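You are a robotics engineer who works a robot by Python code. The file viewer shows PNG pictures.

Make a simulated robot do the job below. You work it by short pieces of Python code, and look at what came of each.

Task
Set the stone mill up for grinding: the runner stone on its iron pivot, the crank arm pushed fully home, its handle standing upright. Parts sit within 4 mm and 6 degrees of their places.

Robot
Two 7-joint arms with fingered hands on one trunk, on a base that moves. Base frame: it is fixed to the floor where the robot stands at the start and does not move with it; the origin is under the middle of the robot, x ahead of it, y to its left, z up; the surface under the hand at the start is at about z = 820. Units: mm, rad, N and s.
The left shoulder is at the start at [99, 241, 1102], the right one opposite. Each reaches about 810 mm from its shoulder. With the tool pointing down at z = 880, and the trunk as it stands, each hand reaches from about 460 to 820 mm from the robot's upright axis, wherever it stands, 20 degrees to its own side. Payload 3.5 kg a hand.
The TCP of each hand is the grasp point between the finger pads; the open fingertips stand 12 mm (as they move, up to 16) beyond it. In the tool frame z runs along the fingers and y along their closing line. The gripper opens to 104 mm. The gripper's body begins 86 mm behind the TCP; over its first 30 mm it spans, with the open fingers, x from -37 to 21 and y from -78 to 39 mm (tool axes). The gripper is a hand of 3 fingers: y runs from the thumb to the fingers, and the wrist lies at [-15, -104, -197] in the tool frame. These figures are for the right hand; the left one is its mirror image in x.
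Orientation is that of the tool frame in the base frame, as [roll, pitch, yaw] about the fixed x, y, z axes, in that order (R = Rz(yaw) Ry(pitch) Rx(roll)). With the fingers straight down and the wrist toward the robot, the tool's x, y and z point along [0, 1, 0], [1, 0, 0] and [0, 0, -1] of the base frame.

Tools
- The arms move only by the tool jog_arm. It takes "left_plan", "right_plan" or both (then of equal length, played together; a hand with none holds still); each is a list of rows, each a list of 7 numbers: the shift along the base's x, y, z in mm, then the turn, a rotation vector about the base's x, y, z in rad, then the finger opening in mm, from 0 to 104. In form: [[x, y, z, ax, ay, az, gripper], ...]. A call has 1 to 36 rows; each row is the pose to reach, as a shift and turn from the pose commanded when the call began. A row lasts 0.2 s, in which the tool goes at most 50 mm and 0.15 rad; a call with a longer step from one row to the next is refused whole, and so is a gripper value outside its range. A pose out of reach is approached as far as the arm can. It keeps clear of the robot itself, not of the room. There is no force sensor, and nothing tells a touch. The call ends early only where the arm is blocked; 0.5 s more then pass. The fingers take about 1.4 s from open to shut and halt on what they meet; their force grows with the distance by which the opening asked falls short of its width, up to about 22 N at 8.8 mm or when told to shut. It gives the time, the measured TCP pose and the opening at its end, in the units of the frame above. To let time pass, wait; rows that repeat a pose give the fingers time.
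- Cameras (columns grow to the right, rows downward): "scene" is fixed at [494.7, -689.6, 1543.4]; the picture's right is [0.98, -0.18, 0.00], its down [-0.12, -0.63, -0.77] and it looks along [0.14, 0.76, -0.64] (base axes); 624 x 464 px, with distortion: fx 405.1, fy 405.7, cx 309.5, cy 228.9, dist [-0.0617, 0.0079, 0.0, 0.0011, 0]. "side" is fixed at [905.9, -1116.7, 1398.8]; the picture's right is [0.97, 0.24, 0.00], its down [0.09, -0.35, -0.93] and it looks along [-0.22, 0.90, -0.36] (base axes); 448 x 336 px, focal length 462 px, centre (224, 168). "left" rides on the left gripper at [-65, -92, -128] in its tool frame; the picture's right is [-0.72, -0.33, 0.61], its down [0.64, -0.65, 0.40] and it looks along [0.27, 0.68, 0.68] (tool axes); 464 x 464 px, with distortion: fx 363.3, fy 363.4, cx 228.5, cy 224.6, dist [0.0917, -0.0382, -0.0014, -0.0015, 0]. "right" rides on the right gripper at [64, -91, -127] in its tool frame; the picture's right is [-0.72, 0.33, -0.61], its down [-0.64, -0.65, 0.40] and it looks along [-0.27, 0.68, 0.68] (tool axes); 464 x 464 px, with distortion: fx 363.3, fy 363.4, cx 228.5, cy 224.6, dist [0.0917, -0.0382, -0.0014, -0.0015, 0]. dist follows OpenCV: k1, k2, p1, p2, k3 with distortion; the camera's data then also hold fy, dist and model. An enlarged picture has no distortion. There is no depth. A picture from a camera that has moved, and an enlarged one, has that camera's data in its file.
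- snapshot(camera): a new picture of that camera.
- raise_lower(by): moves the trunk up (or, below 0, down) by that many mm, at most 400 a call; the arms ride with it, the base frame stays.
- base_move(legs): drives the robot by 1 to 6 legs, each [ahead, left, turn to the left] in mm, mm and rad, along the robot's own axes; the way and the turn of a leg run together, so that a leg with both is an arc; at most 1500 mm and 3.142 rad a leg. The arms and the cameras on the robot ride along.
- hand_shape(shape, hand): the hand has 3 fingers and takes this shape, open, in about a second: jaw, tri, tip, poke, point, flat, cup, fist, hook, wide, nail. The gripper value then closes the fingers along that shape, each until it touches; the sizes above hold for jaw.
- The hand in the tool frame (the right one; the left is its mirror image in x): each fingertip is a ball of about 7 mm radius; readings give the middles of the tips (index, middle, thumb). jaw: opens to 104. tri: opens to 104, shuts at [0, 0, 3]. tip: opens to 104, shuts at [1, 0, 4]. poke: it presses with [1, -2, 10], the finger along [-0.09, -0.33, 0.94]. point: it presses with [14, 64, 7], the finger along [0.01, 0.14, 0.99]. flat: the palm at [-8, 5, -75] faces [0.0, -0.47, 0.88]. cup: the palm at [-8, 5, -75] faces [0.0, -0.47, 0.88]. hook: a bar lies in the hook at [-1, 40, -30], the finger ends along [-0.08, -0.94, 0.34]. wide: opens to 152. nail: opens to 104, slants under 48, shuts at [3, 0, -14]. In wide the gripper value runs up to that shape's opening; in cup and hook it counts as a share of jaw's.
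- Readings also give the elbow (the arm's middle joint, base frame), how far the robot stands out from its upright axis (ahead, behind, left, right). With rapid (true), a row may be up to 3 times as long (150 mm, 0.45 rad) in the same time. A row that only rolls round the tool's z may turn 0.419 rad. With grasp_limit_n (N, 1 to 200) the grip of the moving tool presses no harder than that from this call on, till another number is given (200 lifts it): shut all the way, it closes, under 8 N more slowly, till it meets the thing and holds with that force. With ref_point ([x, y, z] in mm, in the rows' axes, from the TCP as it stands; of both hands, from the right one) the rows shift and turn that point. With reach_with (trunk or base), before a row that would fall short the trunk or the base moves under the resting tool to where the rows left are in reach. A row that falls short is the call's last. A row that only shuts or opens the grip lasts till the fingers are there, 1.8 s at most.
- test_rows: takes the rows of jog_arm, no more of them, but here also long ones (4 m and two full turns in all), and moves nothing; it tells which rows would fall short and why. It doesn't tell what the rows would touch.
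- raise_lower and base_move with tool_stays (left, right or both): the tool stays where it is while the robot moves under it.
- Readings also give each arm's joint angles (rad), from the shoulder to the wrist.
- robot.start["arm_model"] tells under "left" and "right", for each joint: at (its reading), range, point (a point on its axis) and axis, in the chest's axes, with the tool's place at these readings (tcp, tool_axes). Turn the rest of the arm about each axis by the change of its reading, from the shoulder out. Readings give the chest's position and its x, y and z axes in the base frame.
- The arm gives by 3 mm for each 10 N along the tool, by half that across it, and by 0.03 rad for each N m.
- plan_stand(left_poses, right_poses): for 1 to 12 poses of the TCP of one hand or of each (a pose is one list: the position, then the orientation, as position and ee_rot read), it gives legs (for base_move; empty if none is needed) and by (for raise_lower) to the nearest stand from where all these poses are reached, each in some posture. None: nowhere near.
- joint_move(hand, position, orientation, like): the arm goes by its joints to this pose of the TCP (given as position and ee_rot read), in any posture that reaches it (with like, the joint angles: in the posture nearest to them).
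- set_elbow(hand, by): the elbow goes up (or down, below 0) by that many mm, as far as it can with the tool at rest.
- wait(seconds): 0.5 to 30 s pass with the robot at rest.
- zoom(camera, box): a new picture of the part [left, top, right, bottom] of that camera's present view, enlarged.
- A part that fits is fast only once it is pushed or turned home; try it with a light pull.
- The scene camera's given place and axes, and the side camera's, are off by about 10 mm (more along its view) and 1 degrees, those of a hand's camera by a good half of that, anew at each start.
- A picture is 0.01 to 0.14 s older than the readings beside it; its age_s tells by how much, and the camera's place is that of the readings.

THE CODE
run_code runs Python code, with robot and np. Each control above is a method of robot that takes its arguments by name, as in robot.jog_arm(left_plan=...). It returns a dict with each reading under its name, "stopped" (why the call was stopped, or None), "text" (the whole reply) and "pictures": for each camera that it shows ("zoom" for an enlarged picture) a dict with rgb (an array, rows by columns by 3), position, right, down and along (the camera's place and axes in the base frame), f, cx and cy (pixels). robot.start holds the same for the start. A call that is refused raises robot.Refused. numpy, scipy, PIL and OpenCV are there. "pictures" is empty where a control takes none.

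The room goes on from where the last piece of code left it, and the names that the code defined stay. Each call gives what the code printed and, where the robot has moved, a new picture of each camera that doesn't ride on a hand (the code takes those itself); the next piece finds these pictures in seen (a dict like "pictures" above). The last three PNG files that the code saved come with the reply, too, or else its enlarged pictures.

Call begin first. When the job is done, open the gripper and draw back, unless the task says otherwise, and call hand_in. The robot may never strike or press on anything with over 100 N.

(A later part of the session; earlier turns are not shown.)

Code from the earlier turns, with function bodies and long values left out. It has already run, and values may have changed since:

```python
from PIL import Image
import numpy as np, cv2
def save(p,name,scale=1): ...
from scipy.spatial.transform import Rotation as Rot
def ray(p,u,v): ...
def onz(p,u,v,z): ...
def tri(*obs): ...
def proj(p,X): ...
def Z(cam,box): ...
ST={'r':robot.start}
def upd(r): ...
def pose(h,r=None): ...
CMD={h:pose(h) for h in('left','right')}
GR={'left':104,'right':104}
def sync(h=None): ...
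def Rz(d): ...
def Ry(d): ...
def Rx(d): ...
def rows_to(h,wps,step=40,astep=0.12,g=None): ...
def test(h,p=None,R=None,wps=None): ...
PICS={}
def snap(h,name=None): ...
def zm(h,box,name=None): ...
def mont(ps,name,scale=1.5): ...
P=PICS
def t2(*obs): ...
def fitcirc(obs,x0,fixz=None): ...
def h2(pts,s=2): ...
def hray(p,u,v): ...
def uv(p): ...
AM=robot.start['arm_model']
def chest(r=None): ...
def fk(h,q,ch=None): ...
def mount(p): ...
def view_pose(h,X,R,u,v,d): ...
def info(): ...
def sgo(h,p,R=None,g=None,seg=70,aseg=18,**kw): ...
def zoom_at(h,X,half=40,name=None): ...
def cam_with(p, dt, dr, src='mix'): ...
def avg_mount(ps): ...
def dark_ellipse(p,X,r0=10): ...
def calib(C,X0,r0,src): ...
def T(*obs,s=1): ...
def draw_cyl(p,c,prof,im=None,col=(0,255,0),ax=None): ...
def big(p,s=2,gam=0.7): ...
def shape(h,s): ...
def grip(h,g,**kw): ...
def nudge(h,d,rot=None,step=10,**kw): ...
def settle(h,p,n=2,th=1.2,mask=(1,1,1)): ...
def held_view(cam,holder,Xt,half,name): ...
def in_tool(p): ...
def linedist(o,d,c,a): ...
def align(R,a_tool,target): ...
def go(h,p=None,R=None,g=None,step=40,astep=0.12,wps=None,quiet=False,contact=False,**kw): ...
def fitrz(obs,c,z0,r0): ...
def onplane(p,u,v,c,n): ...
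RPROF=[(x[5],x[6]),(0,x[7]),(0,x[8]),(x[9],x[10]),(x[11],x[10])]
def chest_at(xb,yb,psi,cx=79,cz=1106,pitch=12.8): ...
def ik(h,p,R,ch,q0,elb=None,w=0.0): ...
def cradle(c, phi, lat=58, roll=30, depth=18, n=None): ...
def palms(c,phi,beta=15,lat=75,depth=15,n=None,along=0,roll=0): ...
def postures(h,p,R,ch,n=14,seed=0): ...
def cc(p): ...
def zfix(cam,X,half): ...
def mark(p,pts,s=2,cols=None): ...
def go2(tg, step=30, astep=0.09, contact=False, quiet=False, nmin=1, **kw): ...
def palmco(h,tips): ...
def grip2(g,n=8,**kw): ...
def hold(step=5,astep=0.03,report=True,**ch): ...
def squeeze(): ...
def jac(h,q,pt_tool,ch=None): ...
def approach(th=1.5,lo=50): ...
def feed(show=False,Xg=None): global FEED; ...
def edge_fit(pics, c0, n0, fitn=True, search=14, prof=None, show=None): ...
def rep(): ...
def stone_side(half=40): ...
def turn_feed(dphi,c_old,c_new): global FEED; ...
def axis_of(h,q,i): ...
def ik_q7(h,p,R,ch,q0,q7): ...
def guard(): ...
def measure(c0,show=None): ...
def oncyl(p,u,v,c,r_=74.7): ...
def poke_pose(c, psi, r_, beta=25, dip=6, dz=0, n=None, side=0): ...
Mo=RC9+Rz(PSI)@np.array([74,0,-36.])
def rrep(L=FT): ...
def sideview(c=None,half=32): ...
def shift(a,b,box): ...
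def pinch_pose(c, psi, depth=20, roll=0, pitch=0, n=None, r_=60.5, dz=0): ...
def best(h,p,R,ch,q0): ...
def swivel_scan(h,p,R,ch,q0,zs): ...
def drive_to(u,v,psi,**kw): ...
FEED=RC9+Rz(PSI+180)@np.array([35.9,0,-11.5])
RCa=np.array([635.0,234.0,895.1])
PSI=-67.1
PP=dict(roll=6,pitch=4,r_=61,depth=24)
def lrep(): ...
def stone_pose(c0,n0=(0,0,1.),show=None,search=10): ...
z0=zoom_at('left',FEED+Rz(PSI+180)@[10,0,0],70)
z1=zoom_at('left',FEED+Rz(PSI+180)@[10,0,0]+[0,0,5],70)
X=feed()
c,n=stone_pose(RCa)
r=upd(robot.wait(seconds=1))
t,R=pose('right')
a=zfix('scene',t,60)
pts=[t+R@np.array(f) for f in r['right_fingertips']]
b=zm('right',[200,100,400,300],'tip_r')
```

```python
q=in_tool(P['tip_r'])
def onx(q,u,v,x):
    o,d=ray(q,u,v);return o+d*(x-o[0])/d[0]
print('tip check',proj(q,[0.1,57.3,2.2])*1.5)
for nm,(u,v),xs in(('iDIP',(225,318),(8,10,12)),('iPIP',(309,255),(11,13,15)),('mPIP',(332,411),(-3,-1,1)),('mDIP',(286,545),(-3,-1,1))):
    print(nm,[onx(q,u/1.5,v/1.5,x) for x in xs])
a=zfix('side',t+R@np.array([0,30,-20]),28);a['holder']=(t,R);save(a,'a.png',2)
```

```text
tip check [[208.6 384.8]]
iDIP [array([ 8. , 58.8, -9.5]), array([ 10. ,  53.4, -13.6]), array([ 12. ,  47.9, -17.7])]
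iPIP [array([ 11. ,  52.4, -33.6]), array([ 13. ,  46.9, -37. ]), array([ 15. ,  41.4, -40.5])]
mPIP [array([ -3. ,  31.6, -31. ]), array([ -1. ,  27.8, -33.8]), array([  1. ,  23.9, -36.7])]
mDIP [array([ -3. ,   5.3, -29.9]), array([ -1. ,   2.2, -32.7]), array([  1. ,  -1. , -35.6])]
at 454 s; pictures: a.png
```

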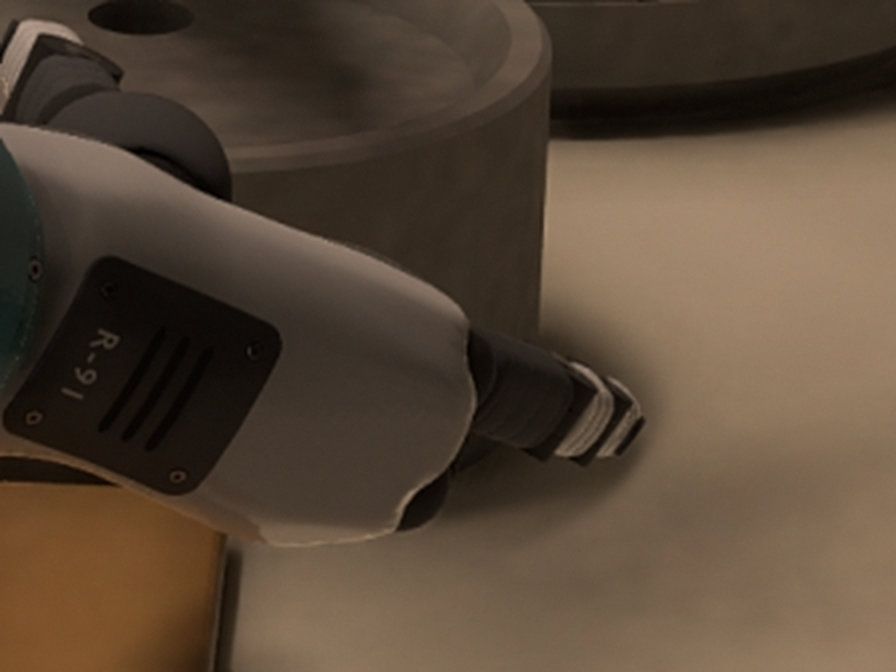

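```python
FD=np.array([-0.09,0.16,0.98]);FD/=np.linalg.norm(FD);FT=np.array([0.1,57.3,2.2])
RC9=np.array([635.2,233.4,895.1]);RCa=RC9.copy();PSI=-67.2
p,R=poke_pose(RC9,PSI,105,beta=30,dip=0,dz=40);print(test('right',p,R))
go('right',p,R,step=15);guard()
go('right',*poke_pose(RC9,PSI,88,beta=30,dip=0),step=6);guard();rrep(FT)
ims=[]
for r_ in(76,66,56,48,43):
    go('right',*poke_pose(RC9,PSI,r_,beta=30,dip=0),step=3,contact=True,quiet=True);guard();print(r_);rrep(FT)
    ims.append(big(zm('right',[200,130,360,290]),1))
mont(ims[2:],'a.png',1);save(zfix('scene',Mo,45),'b.png',1.5);save(zfix('side',Mo,45),'c.png',2)
```

```text
every row is in reach
right fingertips at the last pose, as now bent (base frame): [[676.0, 137.0, 899.0], [651.0, 64.0, 915.0], [592.0, 81.0, 958.0]]
right at [635.1 108.1 929.2] err [-0.6  0.7  1.2] ang [-0.  -0.1  0. ] gap 97.3
right at [629.  124.6 886.5] err [-0.1  1.5 -1.5] ang [-0.1 -0.   0. ] gap 97.3
  tip(rel) [ 86.6   0.5 -37.2] give [-1.4  0.5 -1.5] ang [-0.  -0.1  0. ] [[0.1, 57.3, 2.2], [-9.1, -3.1, -46.4], [-0.2, -58.9, 2.1]] elb 950
76
  tip(rel) [ 75.6  -0.8 -35.7] give [-0.4 -0.8 -0. ] ang [-0.  -0.1 -0. ] [[0.1, 57.3, 2.2], [-9.1, -3.1, -46.4], [-0.2, -58.9, 2.1]] elb 948
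66
  tip(rel) [ 64.2  -0.5 -35.5] give [-1.8 -0.5  0.2] ang [-0.  -0.1 -0. ] [[0.1, 57.3, 2.2], [-9.1, -3.1, -46.4], [-0.2, -58.9, 2.1]] elb 950
56
  tip(rel) [ 55.9   0.5 -34.3] give [-0.1  0.5  1.4] ang [-0.1 -0.   0.1] [[0.1, 57.3, 2.2], [-9.1, -3.1, -46.4], [-0.2, -58.9, 2.1]] elb 946
48
  tip(rel) [ 48.4  -0.2 -36.6] give [ 0.4 -0.2 -0.9] ang [-0.1 -0.1  0. ] [[0.1, 57.3, 2.2], [-9.1, -3.1, -46.4], [-0.2, -58.9, 2.1]] elb 943
43
  tip(rel) [ 44.2   0.5 -35.5] give [1.2 0.5 0.2] ang [ 0.  -0.2 -0.1] [[0.1, 57.3, 2.2], [-9.7, -3.4, -46.5], [-0.2, -58.9, 2.1]] elb 946
at 468 s; pictures: scene, side, a.png, b.png, c.png
```

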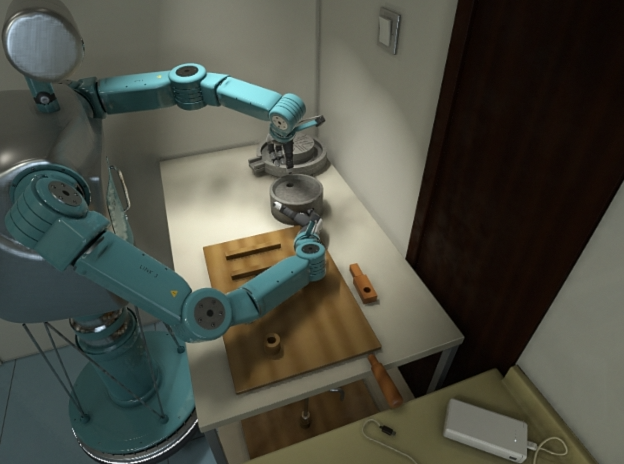

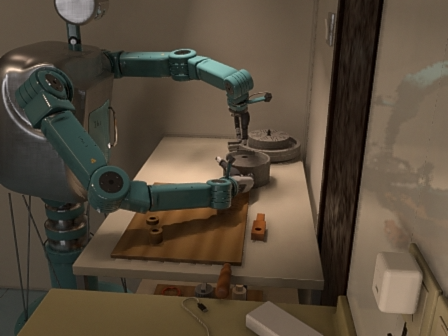

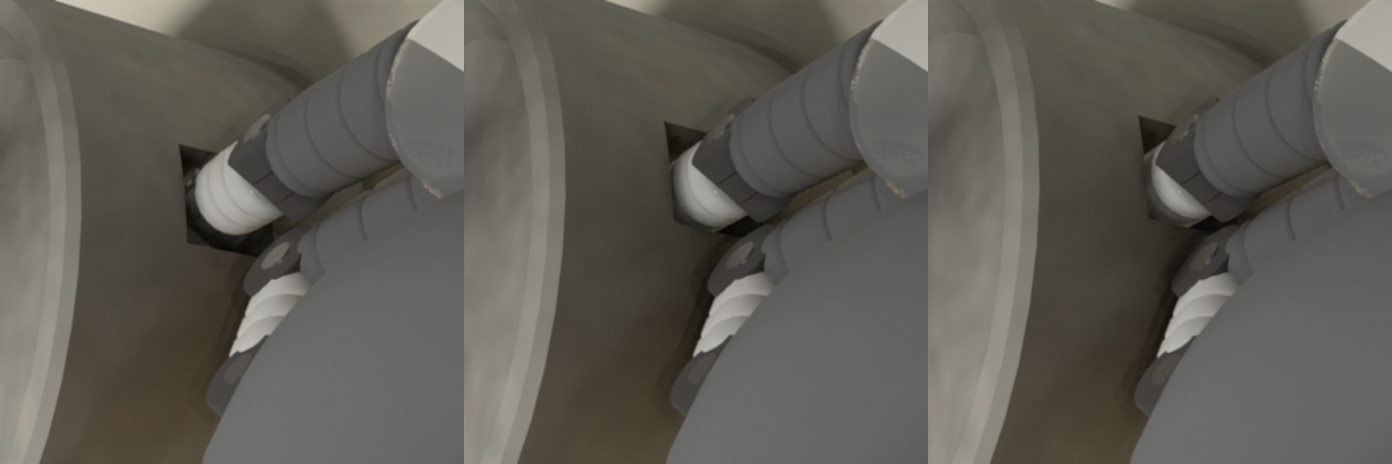

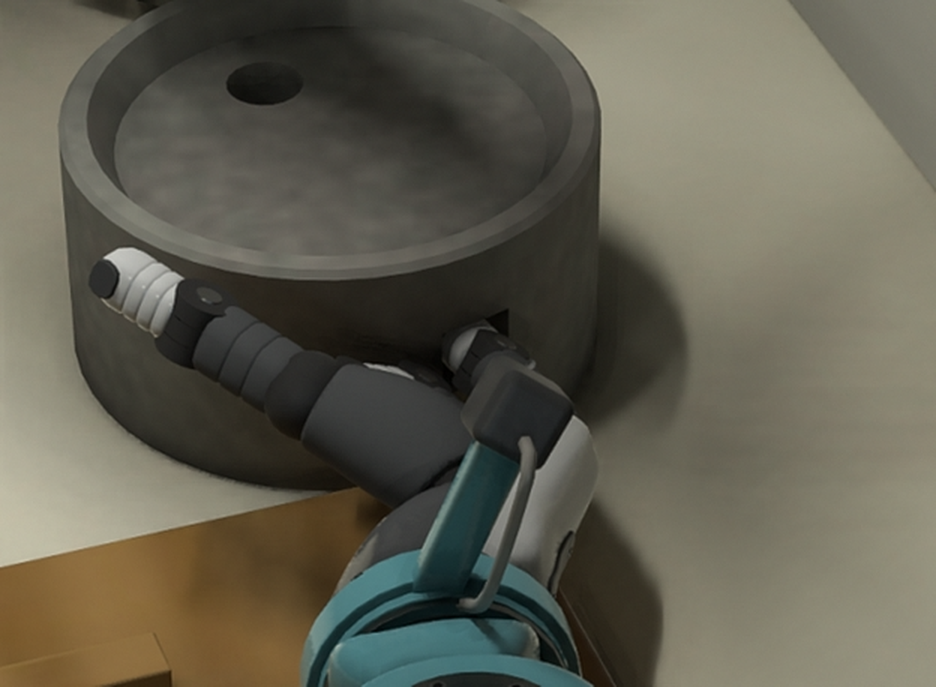

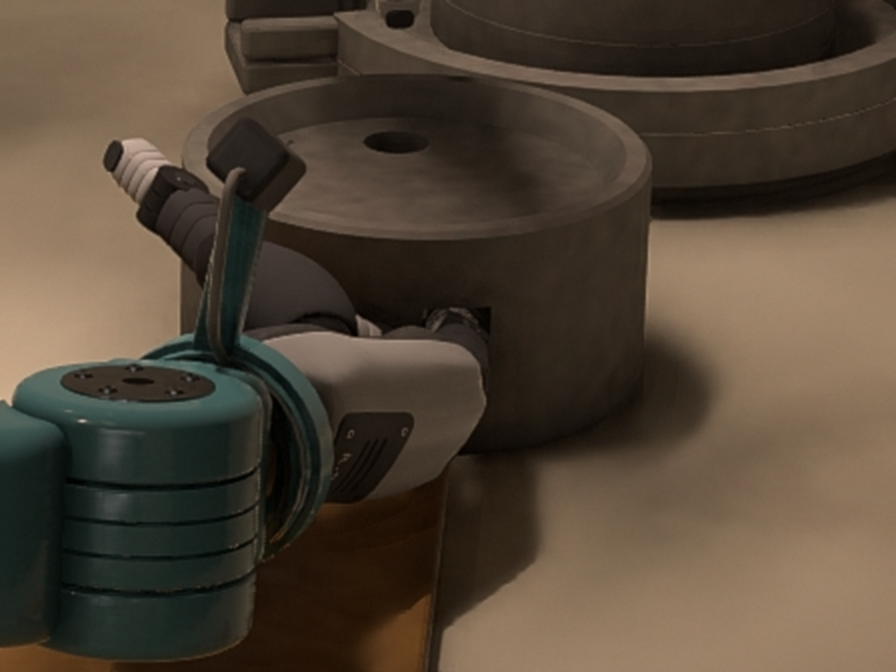

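```python
import inspect
print(info())
```

```text
left tcp [610.6 289.6 935.1] elbow [387.6, 359.0, 1153.3] uv [439.  293.9] wrist uv [637.1  94.5] [634.6 124.7] q [1.801, -0.068, -1.717, 0.867, 1.363, -1.969, 2.683]
right tcp [612.5 163.8 888.2] elbow [390.0, -208.4, 946.0] uv [ 352.6 -266.8] wrist uv [ 604.7 -155.6] [ 616.5 -102.8] q [0.88, 0.494, -0.845, 1.194, 2.232, -0.855, 0.553]
base [48.6, 99.6, 0.187] out [677.0, 240.0, 296.0, 441.0] chest [112.8, 110.6, 1147.7] [-241.0, 513.0]
None
at 468 s; pictures: none, as the robot has not moved
```

```python
S=snap('scene');D=snap('side')
mont([S,D],'a.png',1.6)
mont([snap('left'),snap('right')],'b.png',1.6)
mont([zfix('scene',RC9,70),sideview(half=45)],'c.png',1.3)
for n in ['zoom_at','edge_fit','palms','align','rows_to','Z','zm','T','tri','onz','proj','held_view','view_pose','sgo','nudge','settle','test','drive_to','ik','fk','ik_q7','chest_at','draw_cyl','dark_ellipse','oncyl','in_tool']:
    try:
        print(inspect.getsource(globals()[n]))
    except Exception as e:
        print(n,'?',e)
print(RPROF)
```

```text
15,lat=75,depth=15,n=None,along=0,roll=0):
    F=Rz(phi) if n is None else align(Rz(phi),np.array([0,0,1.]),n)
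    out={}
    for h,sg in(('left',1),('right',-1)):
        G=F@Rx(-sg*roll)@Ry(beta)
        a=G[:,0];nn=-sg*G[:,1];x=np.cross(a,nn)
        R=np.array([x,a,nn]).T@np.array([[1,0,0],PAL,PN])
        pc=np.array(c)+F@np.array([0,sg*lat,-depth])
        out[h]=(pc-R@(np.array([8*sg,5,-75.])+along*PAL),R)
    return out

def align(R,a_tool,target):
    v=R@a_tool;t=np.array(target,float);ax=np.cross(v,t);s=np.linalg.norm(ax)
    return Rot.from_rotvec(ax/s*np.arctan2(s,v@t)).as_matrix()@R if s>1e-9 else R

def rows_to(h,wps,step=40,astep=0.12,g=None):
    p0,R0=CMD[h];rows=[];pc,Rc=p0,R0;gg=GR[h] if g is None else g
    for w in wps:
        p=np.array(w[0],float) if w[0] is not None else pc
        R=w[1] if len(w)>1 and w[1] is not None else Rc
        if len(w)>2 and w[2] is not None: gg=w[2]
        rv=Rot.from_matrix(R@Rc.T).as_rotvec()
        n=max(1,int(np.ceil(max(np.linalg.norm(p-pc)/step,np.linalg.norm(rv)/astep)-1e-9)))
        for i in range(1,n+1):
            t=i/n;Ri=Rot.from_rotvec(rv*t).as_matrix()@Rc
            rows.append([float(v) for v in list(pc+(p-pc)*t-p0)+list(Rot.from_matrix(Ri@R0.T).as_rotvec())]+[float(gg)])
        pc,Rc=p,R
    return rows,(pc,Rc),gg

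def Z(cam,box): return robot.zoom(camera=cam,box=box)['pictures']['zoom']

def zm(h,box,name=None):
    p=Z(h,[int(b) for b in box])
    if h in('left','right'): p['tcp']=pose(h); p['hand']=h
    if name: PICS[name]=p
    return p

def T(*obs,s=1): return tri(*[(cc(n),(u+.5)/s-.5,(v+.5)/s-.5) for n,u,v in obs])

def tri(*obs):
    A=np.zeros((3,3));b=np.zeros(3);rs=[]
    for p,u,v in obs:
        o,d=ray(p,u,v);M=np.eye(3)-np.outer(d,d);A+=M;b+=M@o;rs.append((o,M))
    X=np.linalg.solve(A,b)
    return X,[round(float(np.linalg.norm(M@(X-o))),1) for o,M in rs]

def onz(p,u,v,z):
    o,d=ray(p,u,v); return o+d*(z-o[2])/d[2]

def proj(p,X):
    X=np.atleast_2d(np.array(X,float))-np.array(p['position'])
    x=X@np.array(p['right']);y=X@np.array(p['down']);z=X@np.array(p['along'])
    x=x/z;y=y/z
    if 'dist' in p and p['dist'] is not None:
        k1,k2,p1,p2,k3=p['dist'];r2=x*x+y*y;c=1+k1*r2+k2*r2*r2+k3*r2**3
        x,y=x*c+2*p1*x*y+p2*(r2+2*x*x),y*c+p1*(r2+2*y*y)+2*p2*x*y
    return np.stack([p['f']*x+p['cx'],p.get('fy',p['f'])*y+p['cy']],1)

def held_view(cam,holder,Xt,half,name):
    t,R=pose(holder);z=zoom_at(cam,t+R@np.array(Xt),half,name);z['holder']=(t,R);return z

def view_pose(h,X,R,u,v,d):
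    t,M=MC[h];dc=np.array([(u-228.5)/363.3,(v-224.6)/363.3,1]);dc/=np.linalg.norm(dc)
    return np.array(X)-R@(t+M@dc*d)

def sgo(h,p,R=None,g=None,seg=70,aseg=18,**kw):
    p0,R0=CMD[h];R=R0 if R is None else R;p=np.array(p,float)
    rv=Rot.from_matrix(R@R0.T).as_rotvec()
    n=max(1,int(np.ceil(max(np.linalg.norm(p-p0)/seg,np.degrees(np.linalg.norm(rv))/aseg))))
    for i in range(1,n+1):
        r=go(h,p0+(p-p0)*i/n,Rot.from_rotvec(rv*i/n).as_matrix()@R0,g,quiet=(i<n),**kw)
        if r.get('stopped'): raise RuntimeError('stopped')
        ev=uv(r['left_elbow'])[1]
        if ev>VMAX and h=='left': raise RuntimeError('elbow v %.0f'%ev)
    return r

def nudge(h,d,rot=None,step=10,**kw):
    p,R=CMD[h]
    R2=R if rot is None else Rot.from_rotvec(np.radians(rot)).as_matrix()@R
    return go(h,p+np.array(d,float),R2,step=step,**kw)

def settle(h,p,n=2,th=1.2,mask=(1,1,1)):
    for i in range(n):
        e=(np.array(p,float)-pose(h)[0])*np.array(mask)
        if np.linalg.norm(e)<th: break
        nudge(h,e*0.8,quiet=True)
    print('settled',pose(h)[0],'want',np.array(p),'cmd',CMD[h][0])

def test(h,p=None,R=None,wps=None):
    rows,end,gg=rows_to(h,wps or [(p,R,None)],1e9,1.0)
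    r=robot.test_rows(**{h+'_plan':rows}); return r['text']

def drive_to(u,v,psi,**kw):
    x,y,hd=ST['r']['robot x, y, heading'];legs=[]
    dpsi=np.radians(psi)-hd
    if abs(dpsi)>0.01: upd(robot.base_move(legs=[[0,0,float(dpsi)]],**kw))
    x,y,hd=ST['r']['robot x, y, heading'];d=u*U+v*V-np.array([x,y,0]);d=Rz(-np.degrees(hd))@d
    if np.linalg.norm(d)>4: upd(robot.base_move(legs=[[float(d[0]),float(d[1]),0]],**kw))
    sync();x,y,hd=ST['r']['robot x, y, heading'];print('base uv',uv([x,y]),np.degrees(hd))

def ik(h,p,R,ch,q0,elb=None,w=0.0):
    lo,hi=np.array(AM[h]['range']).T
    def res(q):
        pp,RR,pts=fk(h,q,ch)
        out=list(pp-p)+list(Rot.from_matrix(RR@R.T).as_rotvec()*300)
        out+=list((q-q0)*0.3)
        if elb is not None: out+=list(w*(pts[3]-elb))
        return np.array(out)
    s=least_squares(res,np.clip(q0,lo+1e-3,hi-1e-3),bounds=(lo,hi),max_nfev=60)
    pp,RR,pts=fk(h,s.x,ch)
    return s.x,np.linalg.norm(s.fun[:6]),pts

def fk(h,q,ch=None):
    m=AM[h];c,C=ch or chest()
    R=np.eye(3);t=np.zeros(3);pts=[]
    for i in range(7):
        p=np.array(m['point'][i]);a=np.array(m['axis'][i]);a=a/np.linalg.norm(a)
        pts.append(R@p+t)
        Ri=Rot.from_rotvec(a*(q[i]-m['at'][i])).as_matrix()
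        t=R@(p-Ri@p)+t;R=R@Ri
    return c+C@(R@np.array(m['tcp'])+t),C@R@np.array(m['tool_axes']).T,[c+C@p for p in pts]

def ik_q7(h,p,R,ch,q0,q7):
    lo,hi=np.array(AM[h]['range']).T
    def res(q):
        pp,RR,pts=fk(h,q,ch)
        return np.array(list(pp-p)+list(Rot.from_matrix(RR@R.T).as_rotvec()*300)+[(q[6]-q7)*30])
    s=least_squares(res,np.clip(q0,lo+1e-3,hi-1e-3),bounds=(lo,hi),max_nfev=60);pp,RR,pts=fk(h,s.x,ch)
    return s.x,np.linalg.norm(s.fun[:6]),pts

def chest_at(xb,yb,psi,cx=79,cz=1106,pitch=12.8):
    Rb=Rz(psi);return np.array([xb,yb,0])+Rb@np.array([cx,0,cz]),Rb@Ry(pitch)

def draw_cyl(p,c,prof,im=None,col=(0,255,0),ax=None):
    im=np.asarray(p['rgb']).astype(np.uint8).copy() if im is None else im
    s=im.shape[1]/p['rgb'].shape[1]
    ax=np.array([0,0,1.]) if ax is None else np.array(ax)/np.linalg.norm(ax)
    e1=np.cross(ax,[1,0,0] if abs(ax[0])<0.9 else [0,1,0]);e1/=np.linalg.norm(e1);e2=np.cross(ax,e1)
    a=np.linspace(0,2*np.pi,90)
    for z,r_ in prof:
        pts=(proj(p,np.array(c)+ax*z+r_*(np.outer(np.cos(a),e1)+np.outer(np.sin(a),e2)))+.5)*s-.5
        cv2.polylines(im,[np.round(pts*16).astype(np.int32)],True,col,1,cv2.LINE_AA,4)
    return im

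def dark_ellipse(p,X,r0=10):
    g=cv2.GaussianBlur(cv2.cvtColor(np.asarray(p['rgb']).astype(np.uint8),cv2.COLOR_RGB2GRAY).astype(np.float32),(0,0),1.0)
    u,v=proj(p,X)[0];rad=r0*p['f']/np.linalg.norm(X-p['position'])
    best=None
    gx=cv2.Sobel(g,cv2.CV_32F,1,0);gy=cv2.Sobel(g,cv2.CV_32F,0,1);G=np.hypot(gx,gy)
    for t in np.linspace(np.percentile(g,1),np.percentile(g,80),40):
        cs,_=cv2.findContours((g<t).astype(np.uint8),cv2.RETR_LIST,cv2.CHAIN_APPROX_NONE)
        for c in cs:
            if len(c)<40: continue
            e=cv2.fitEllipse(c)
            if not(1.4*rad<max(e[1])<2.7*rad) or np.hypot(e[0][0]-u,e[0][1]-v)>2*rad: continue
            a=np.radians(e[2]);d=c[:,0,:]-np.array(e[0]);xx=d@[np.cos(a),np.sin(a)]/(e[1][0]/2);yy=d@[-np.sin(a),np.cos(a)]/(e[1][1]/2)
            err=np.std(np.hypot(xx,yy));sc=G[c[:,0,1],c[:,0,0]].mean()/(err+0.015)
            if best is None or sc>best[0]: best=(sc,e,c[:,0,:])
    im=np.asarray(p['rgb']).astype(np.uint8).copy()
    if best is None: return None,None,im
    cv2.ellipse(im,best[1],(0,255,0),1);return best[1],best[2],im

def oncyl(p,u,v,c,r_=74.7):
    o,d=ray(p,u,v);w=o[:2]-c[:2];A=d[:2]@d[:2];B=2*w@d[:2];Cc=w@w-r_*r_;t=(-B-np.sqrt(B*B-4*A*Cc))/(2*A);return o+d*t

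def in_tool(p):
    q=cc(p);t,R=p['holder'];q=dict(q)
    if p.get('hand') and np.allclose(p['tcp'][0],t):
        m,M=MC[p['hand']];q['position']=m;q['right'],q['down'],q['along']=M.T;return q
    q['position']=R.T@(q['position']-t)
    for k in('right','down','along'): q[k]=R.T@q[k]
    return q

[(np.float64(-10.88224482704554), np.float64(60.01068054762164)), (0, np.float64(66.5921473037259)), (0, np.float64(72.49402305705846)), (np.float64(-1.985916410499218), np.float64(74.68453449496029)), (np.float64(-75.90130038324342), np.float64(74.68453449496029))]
at 472 s; pictures: a.png, b.png, c.png
```

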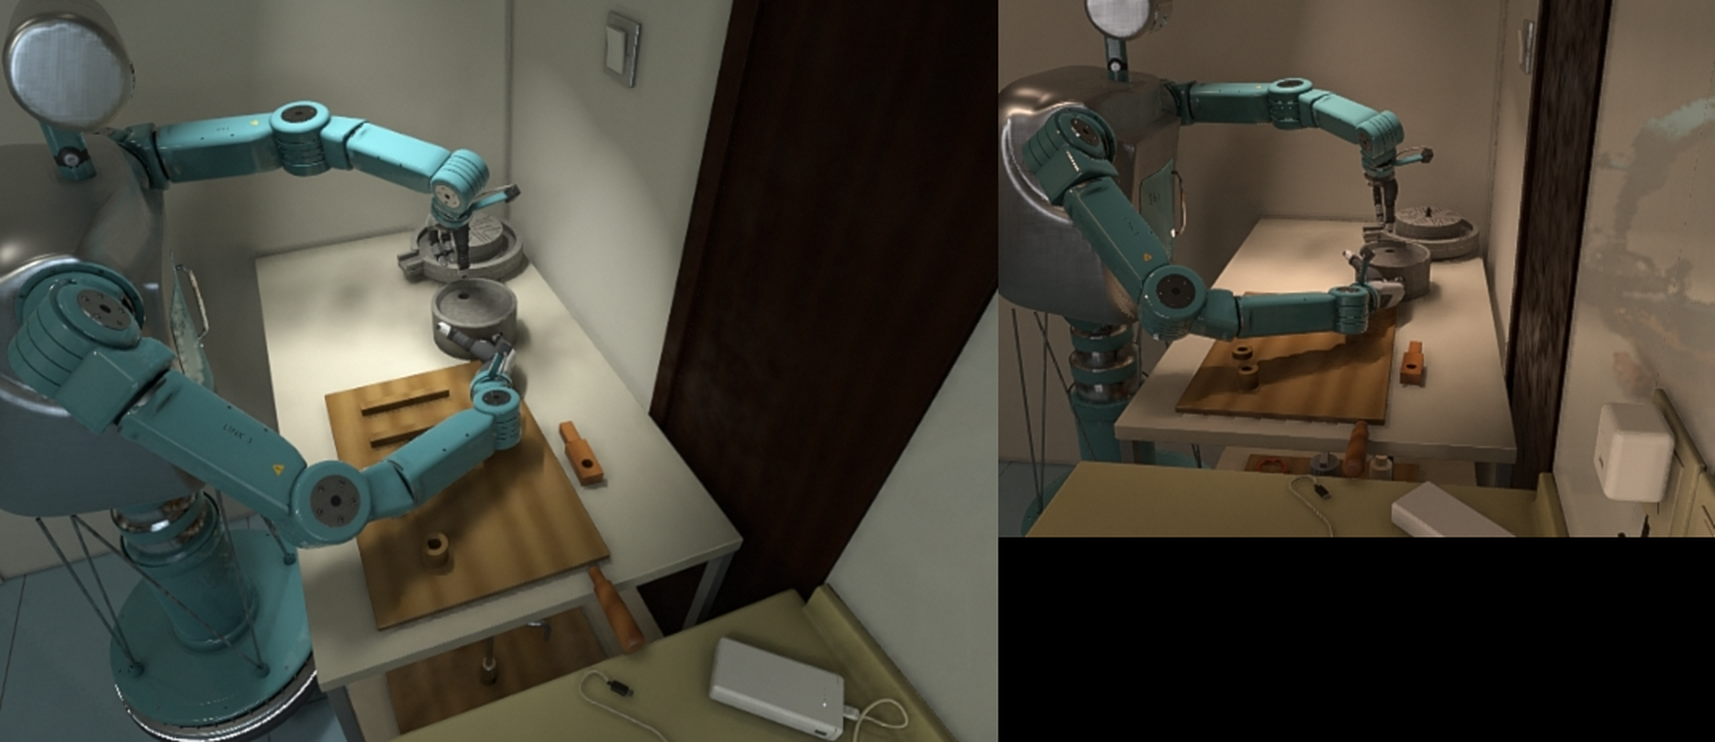

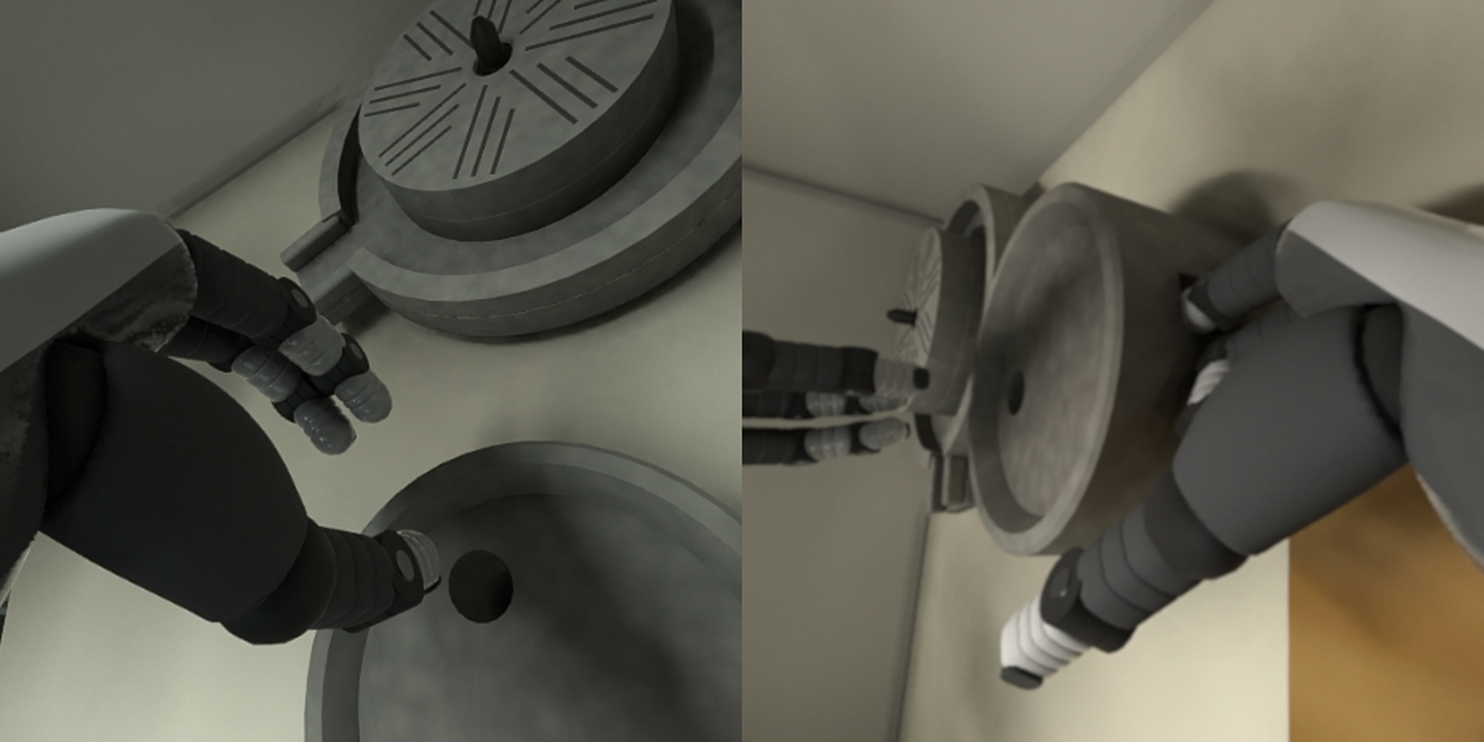

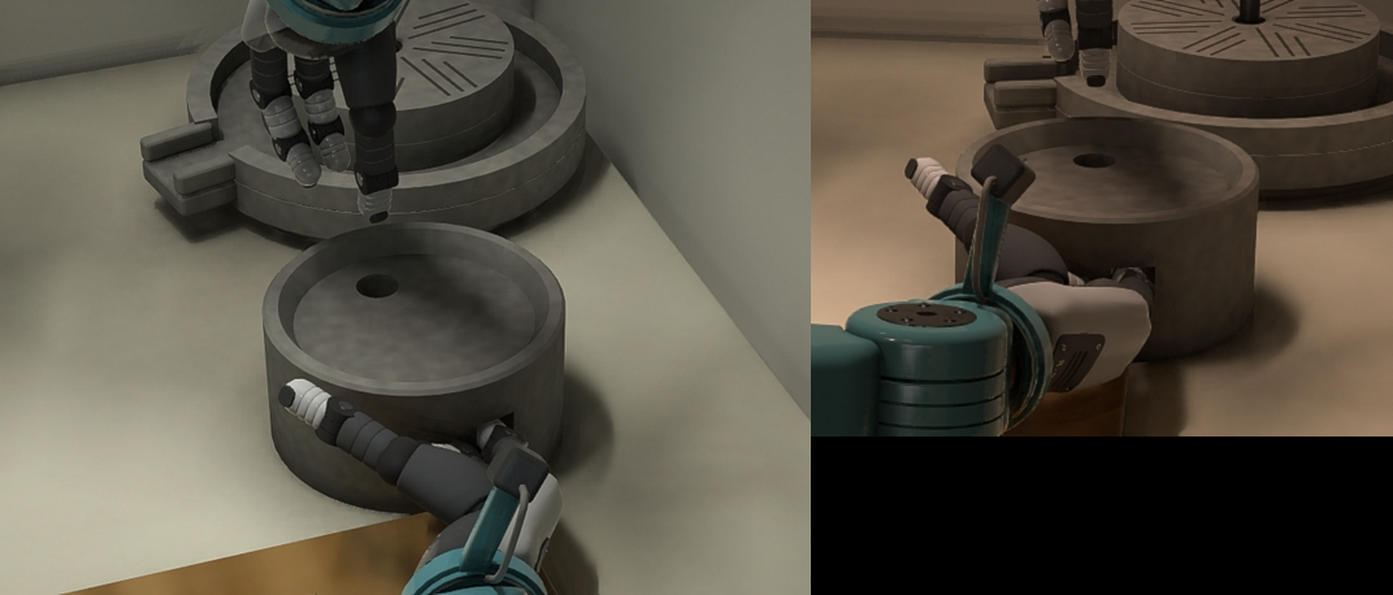

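```python
r=ST['r']
q=np.array(r['right_joint angles'])
_,_,pts=fk('right',q);print(np.array(pts).round(0))
rrep()
for dip,dz in[(0,0),(-4,2),(-6,3),(-8,5),(-10,8)]:
    p,R=poke_pose(RC9,PSI,43,30,dip,dz)
    qq,e,pts=ik_q7('right',p,R,chest(),q,q[6])
    print(dip,dz,round(e,1),qq,'elbow',pts[3].round(),'wrist',pts[5].round(),pts[6].round())
print(CMD['right'][1])
```

```text
[[ 165.  -56. 1144.]
 [ 177. -122. 1144.]
 [ 236. -154. 1083.]
 [ 389. -208.  945.]
 [ 471. -172.  917.]
 [ 622.  -59.  897.]
 [ 625.   -5.  887.]]
  tip(rel) [ 52.6 -47.3  -5. ] give [1.  0.5 0.2] ang [ 0.  -0.2 -0.1] [[0.1, 57.3, 2.2], [-9.7, -3.4, -46.5], [-0.2, -58.9, 2.1]] elb 946
0 0 0.0 [ 0.9  0.5 -0.8  1.2  2.2 -0.9  0.6] elbow [ 389. -208.  945.] wrist [620. -59. 896.] [624.  -5. 887.]
-4 2 0.0 [ 0.8  0.4 -0.6  1.1  2.1 -1.   0.6] elbow [ 371. -183.  920.] wrist [620. -61. 881.] [624.  -6. 875.]
-6 3 0.0 [ 0.7  0.3 -0.4  1.1  2.  -1.1  0.6] elbow [ 363. -165.  908.] wrist [620. -61. 873.] [624.  -7. 869.]
-8 5 0.0 [ 0.7  0.2 -0.3  1.1  1.9 -1.2  0.6] elbow [ 355. -144.  899.] wrist [620. -62. 866.] [623.  -7. 864.]
-10 8 0.0 [ 0.7  0.1 -0.   1.1  1.7 -1.3  0.6] elbow [ 346. -111.  893.] wrist [620. -61. 860.] [623.  -6. 860.]
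[[ 0.5  0.7 -0.5]
 [ 0.1  0.5  0.9]
 [ 0.8 -0.5  0.2]]
at 472 s; pictures: none, as the robot has not moved
```

```python
rrep(FT)
MD=Rz(PSI)@np.array([1,0,0.]);KX=np.cross(MD,[0,0,1.]);EDGE=RCa-74.0*MD-[0,0,74.6]
def tipped(th):
    Rt=Rot.from_rotvec(KX*np.radians(th)).as_matrix()
    return EDGE+Rt@(RCa-EDGE),Rt@np.array([0,0,1.])
for th in (0,1.5,3,4.5,6,7.5,9):
    c,n=tipped(th)
    p,R=poke_pose(c,PSI,43,30,-th,3.5+2,n)
    go('right',p,R,step=2,contact=True,quiet=True);print(th);rrep(FT);guard()
c,n=tipped(9)
c1,n1=stone_pose(c,n,show='a.png');print(c,np.degrees(n[:2]))
mont([zfix('scene',RC9,50),sideview(half=40)],'c.png',1.3)
```

```text
tip(rel) [ 44.2   0.5 -35.5] give [1.2 0.5 0.2] ang [ 0.  -0.2 -0.1] [[0.1, 57.3, 2.2], [-9.7, -3.4, -46.5], [-0.2, -58.9, 2.1]] elb 946
0
  tip(rel) [ 43.8  -0.5 -33.8] give [ 0.8 -0.5 -3.6] ang [-0.4 -0.3 -0.1] [[0.3, 59.8, 1.8], [-9.0, -3.8, -46.9], [-0.2, -58.9, 2.1]] elb 947
1.5
  tip(rel) [ 44.7  -1.3 -31. ] give [ 2.9 -1.3 -3.8] ang [-0.5  0.1 -0. ] [[0.3, 57.7, 1.5], [-9.2, -4.4, -47.5], [-0.2, -58.9, 2.1]] elb 947
3
  tip(rel) [ 43.8   0.4 -32.1] give [ 3.3  0.4 -7.9] ang [-1.4 -0.4 -0.4] [[-0.9, 51.9, 4.2], [-9.2, -4.4, -47.5], [-0.2, -58.9, 2.1]] elb 945
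4.5
  tip(rel) [ 42.5  -0.8 -31.3] give [  3.3  -0.8 -10.1] ang [-1.6 -0.2 -0.3] [[-0.4, 52.1, 4.5], [-9.2, -4.4, -47.5], [-0.2, -58.9, 2.1]] elb 950
6
  tip(rel) [ 42.   -0.7 -29.2] give [  4.3  -0.7 -11. ] ang [-2.1 -0.2 -0.2] [[-0.4, 52.1, 4.5], [-9.2, -4.4, -47.5], [-0.2, -58.9, 2.1]] elb 949
7.5
  tip(rel) [ 38.8  -2.6 -27.4] give [  2.6  -2.6 -12.1] ang [-1.9 -0.4 -0.1] [[-0.4, 52.1, 4.5], [-9.2, -4.4, -47.5], [-0.2, -58.9, 2.1]] elb 949
9
  tip(rel) [ 37.7  -2.4 -23.4] give [  3.   -2.4 -10.9] ang [-2.  -0.6 -0.2] [[0.6, 52.7, 4.5], [-9.2, -4.4, -47.5], [-0.2, -58.9, 2.1]] elb 945
runner [629.9 242.1 905.8] tilt [-5.5  7.1] pts 374 med 0.9710395947079566
[630.3 245.  905.8] [-3.5  8.3]
at 484 s; pictures: scene, side, a.png, c.png
```

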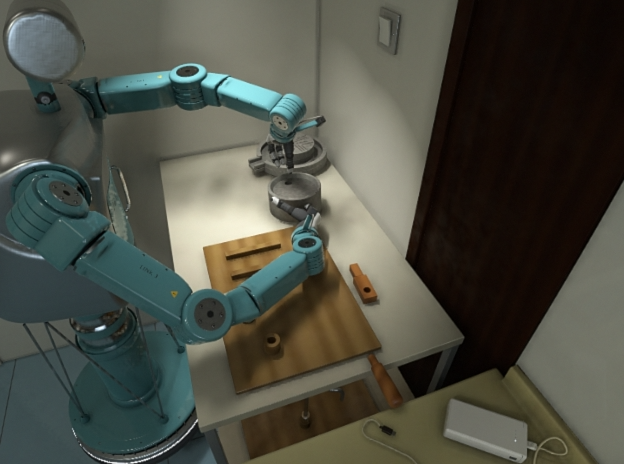

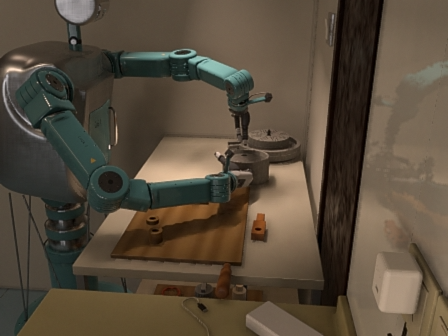

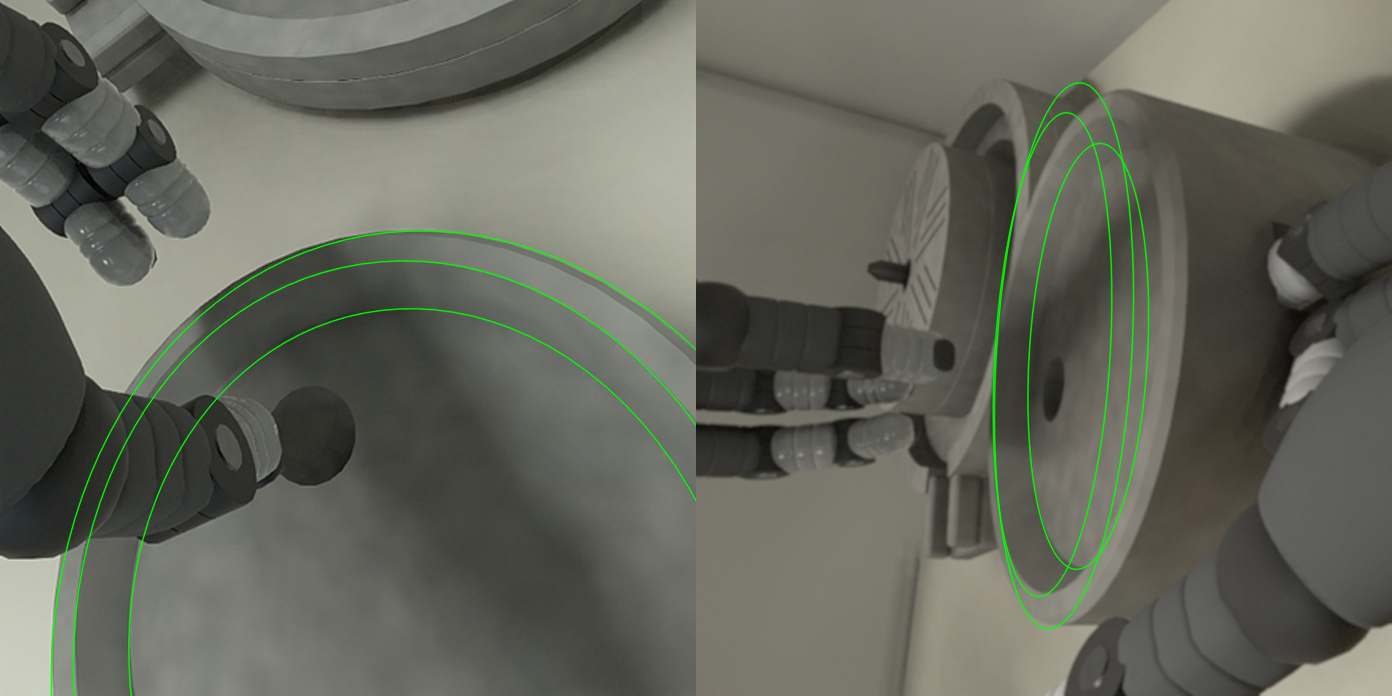

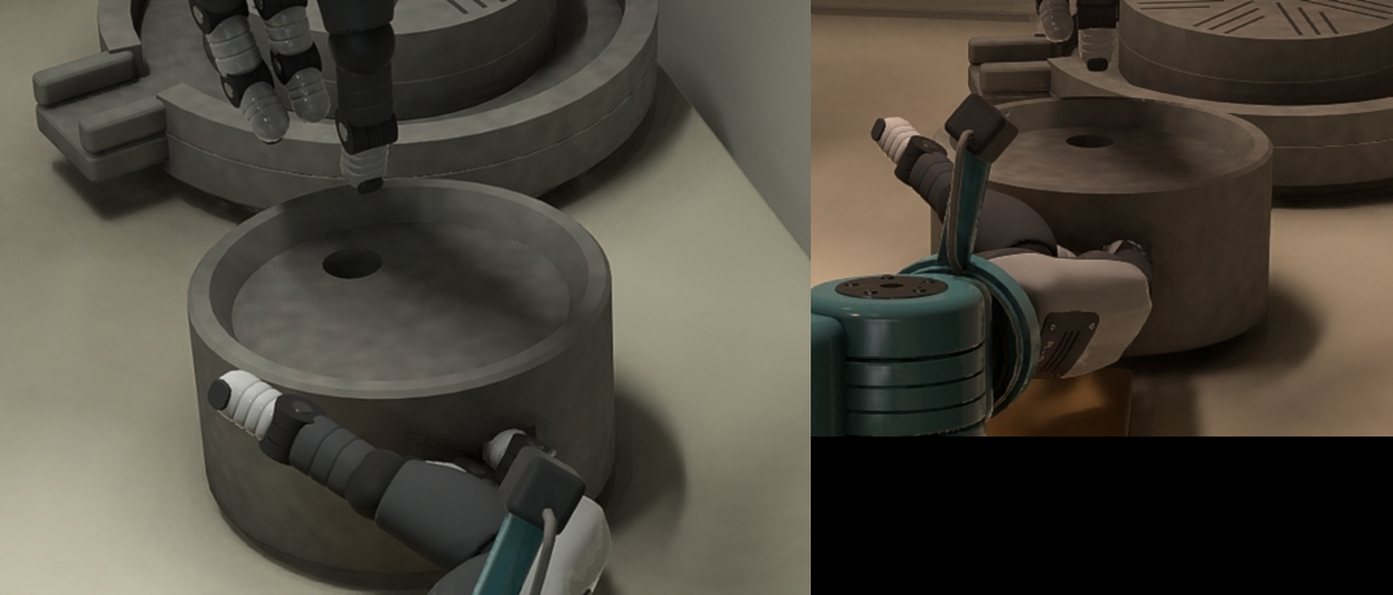

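```python
c,n=tipped(4)
c1,n1=stone_pose(c,n,show='a.png',search=12);print(c,np.degrees(n[:2]))
feed(True)
z=zoom_at('right',c1+MD*74-[0,0,36],45);mont([big(z,1.5,0.55)],'c.png',1)
```

```text
runner [630.3 244.2 900.2] tilt [-1.8  5.6] pts 403 med 0.6422651599954855
[633.1 238.4 900.1] [-1.5  3.7]
   feed in cams(mm) [ 13.5  44.3 -14.4   8. ] world [613.  274.7 888.4] [5.7, 5.7]
at 489 s; pictures: a.png, b.png, c.png
```

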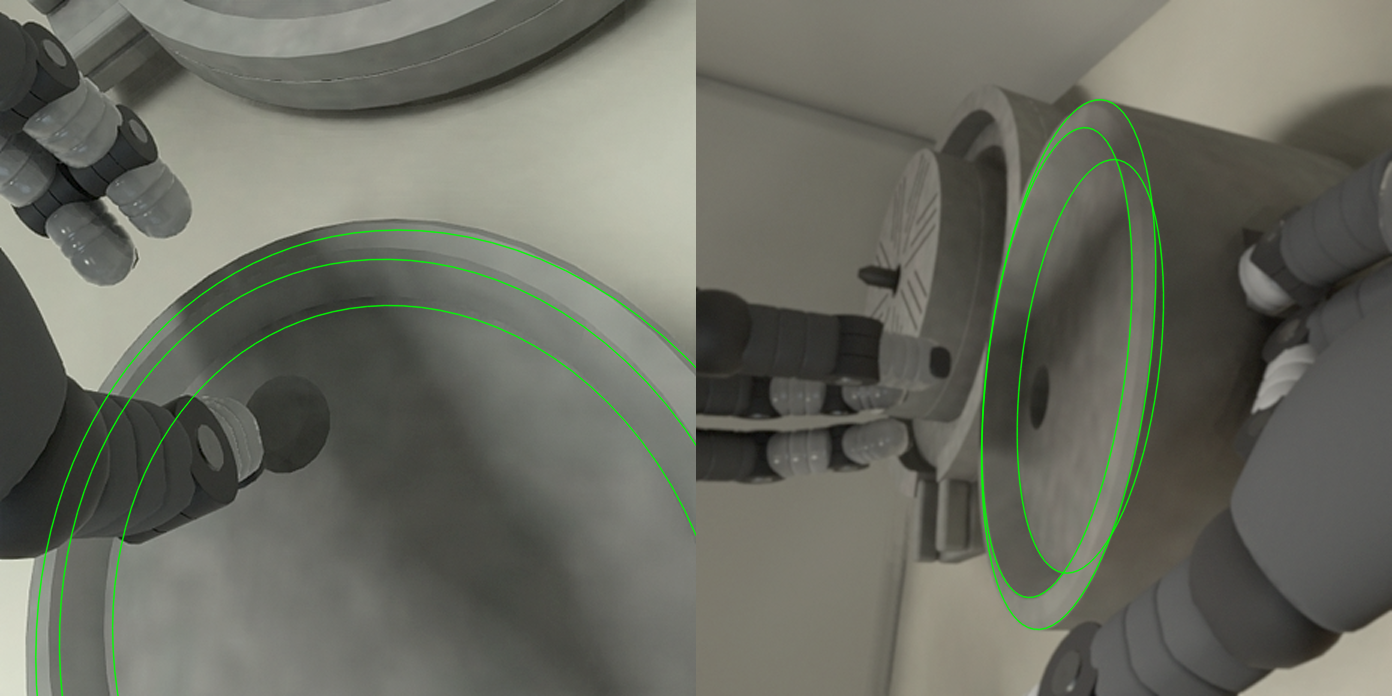

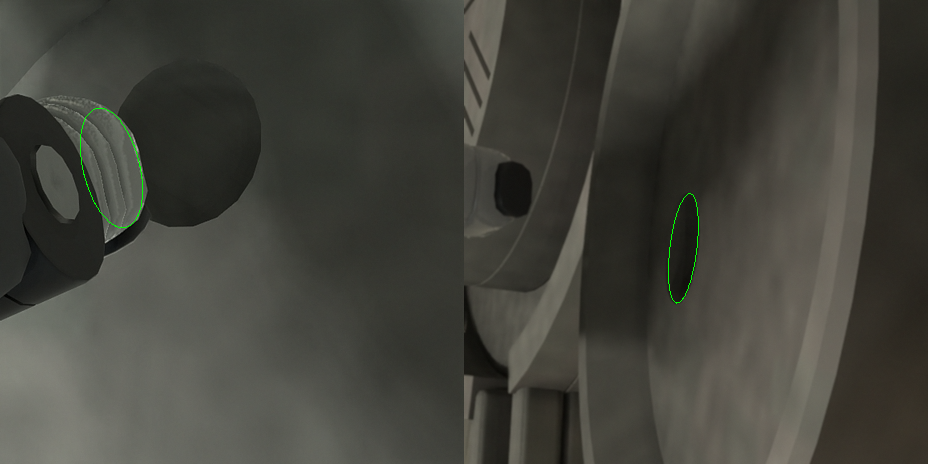

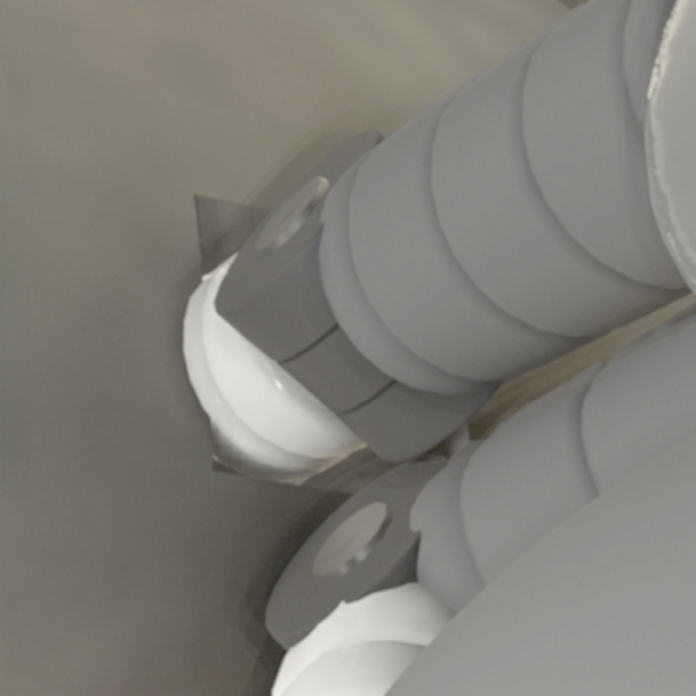

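```python
rrep(FT)
upd(robot.wait(seconds=2));rrep(FT)
print(ST['r']['text'])
ps=[zoom_at(h,c1,150) for h in('left','right')]+[zfix('scene',c1,45)]
c1,n1=edge_fit(ps,c1+[0,2,0],n1,search=12,show='a.png')
print(AM['right'])
```

```text
tip(rel) [ 37.7  -2.4 -23.4] give [  3.   -2.4 -10.9] ang [-2.  -0.6 -0.2] [[0.6, 52.7, 4.5], [-9.2, -4.4, -47.5], [-0.2, -58.9, 2.1]] elb 945
  tip(rel) [ 34.7  -0.1 -17.6] give [ 0.1 -0.1 -5.2] ang [-1.5 -0.4  0.4] [[-0.1, 53.8, 4.8], [-9.2, -4.4, -47.5], [-0.2, -58.9, 2.1]] elb 948
time: 493.1
left_position: [612.3, 290.7, 934.1]
left_ee_rot: [-3.073, 0.105, -2.743]
left_finger_gap: 36.1
left_shape: tri
left_fingertips: [[-8.5, 25.6, 3.7], [8.1, 25.1, 4.7], [0.4, -26.8, 3.4]]
left_joint angles: [1.801, -0.068, -1.717, 0.867, 1.365, -1.97, 2.683]
left_elbow: [387.6, 359.0, 1153.3]
right_position: [608.1, 171.9, 905.4]
right_ee_rot: [-1.272, -1.027, 0.241]
right_finger_gap: 97.3
right_shape: tip
right_fingertips: [[-0.1, 53.8, 4.8], [-9.2, -4.4, -47.5], [-0.2, -58.9, 2.1]]
right_joint angles: [0.892, 0.51, -0.852, 1.267, 2.206, -0.822, 0.611]
right_elbow: [389.7, -212.4, 948.2]
trunk travel left (down, up): [-241.0, 513.0]
robot x, y, heading: [48.5, 99.7, 0.187]
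stands out: [678.0, 240.0, 297.0, 446.0]
chest position: [112.2, 108.6, 1145.9]
chest axes: [[0.9661, 0.1848, -0.1805], [-0.1879, 0.9822, 0.0001], [0.1773, 0.0338, 0.9836]]
runner [630.5 245.6 903.2] tilt [-1.9  5.6] pts 931 med 0.534920649305256
{'at': [1.82911, 0.47002, -0.86568, 1.76278, 1.06552, -2.0101, 0.9821], 'range': [[-1.15192, 2.96706], [-0.40143, 2.56563], [-2.56563, 2.56563], [0.03491, 2.51327], [-2.86234, 2.86234], [-2.00713, 2.00713], [-3.00197, 3.00197]], 'point': [[20.0, -173.5, 0.0], [20.0, -240.5, 0.0], [98.0, -281.5, 20.6], [284.8, -357.6, 89.2], [310.1, -299.6, 158.2], [310.2, -157.0, 282.8], [352.1, -157.1, 247.2]], 'axis': [[0.0, -1.0, 0.0], [0.2554, 0.0, -0.9668], [0.862, -0.4528, 0.2277], [-0.4782, -0.5778, 0.6614], [0.0004, 0.7529, 0.6581], [0.537, -0.5553, 0.635], [0.7633, -0.0005, -0.646]], 'slides': [False, False, False, False, False, False, False], 'tcp': [455.6, -142.0, 113.4], 'tool_axes': [[0.0004, 1.0, -0.0003], [0.9753, -0.0003, 0.2208], [0.2208, -0.0004, -0.9753]]}
at 494 s; pictures: scene, side
```

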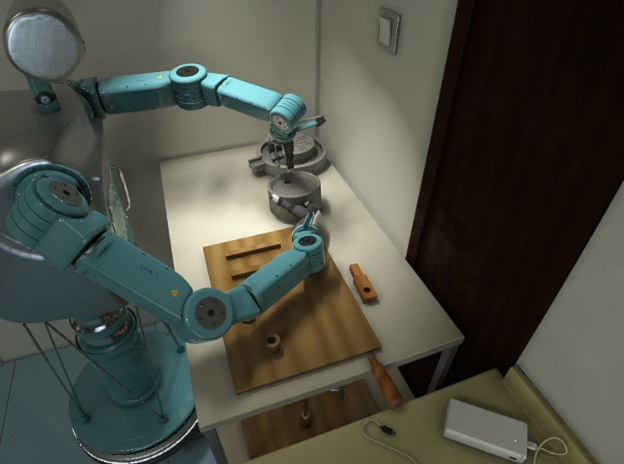

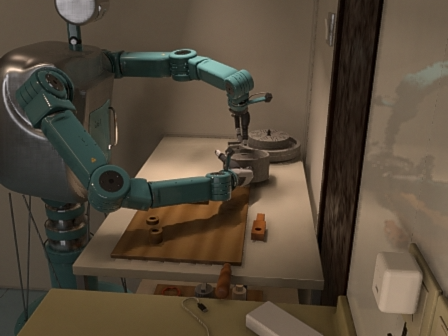

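```python
ps=[zoom_at(h,c1,150) for h in('left','right')]+[zfix('scene',c1,45)]
c1,n1=edge_fit(ps,c1,n1,search=8)
prof=[(-10.9,60.0),(0,66.6),(-2,74.7),(-74.6,74.7)]
mont([draw_cyl(cc(p),c1,prof,big(p,1.0),ax=n1) for p in ps],'a.png',1)
z=zoom_at('right',c1+MD*74-[0,0,36],70);mont([big(z,1.5,0.55)],'c.png',1)
for th in(5,6,7,8): print(th,*tipped(th))
```

```text
runner [630.7 245.7 903.5] tilt [-2.   5.7] pts 939 med 0.5327740061257545
5 [632.6 239.7 901.3] [-0.   0.1  1. ]
6 [632.  241.  902.4] [-0.   0.1  1. ]
7 [631.5 242.3 903.6] [-0.   0.1  1. ]
8 [630.9 243.6 904.7] [-0.1  0.1  1. ]
at 498 s; pictures: a.png, c.png
```

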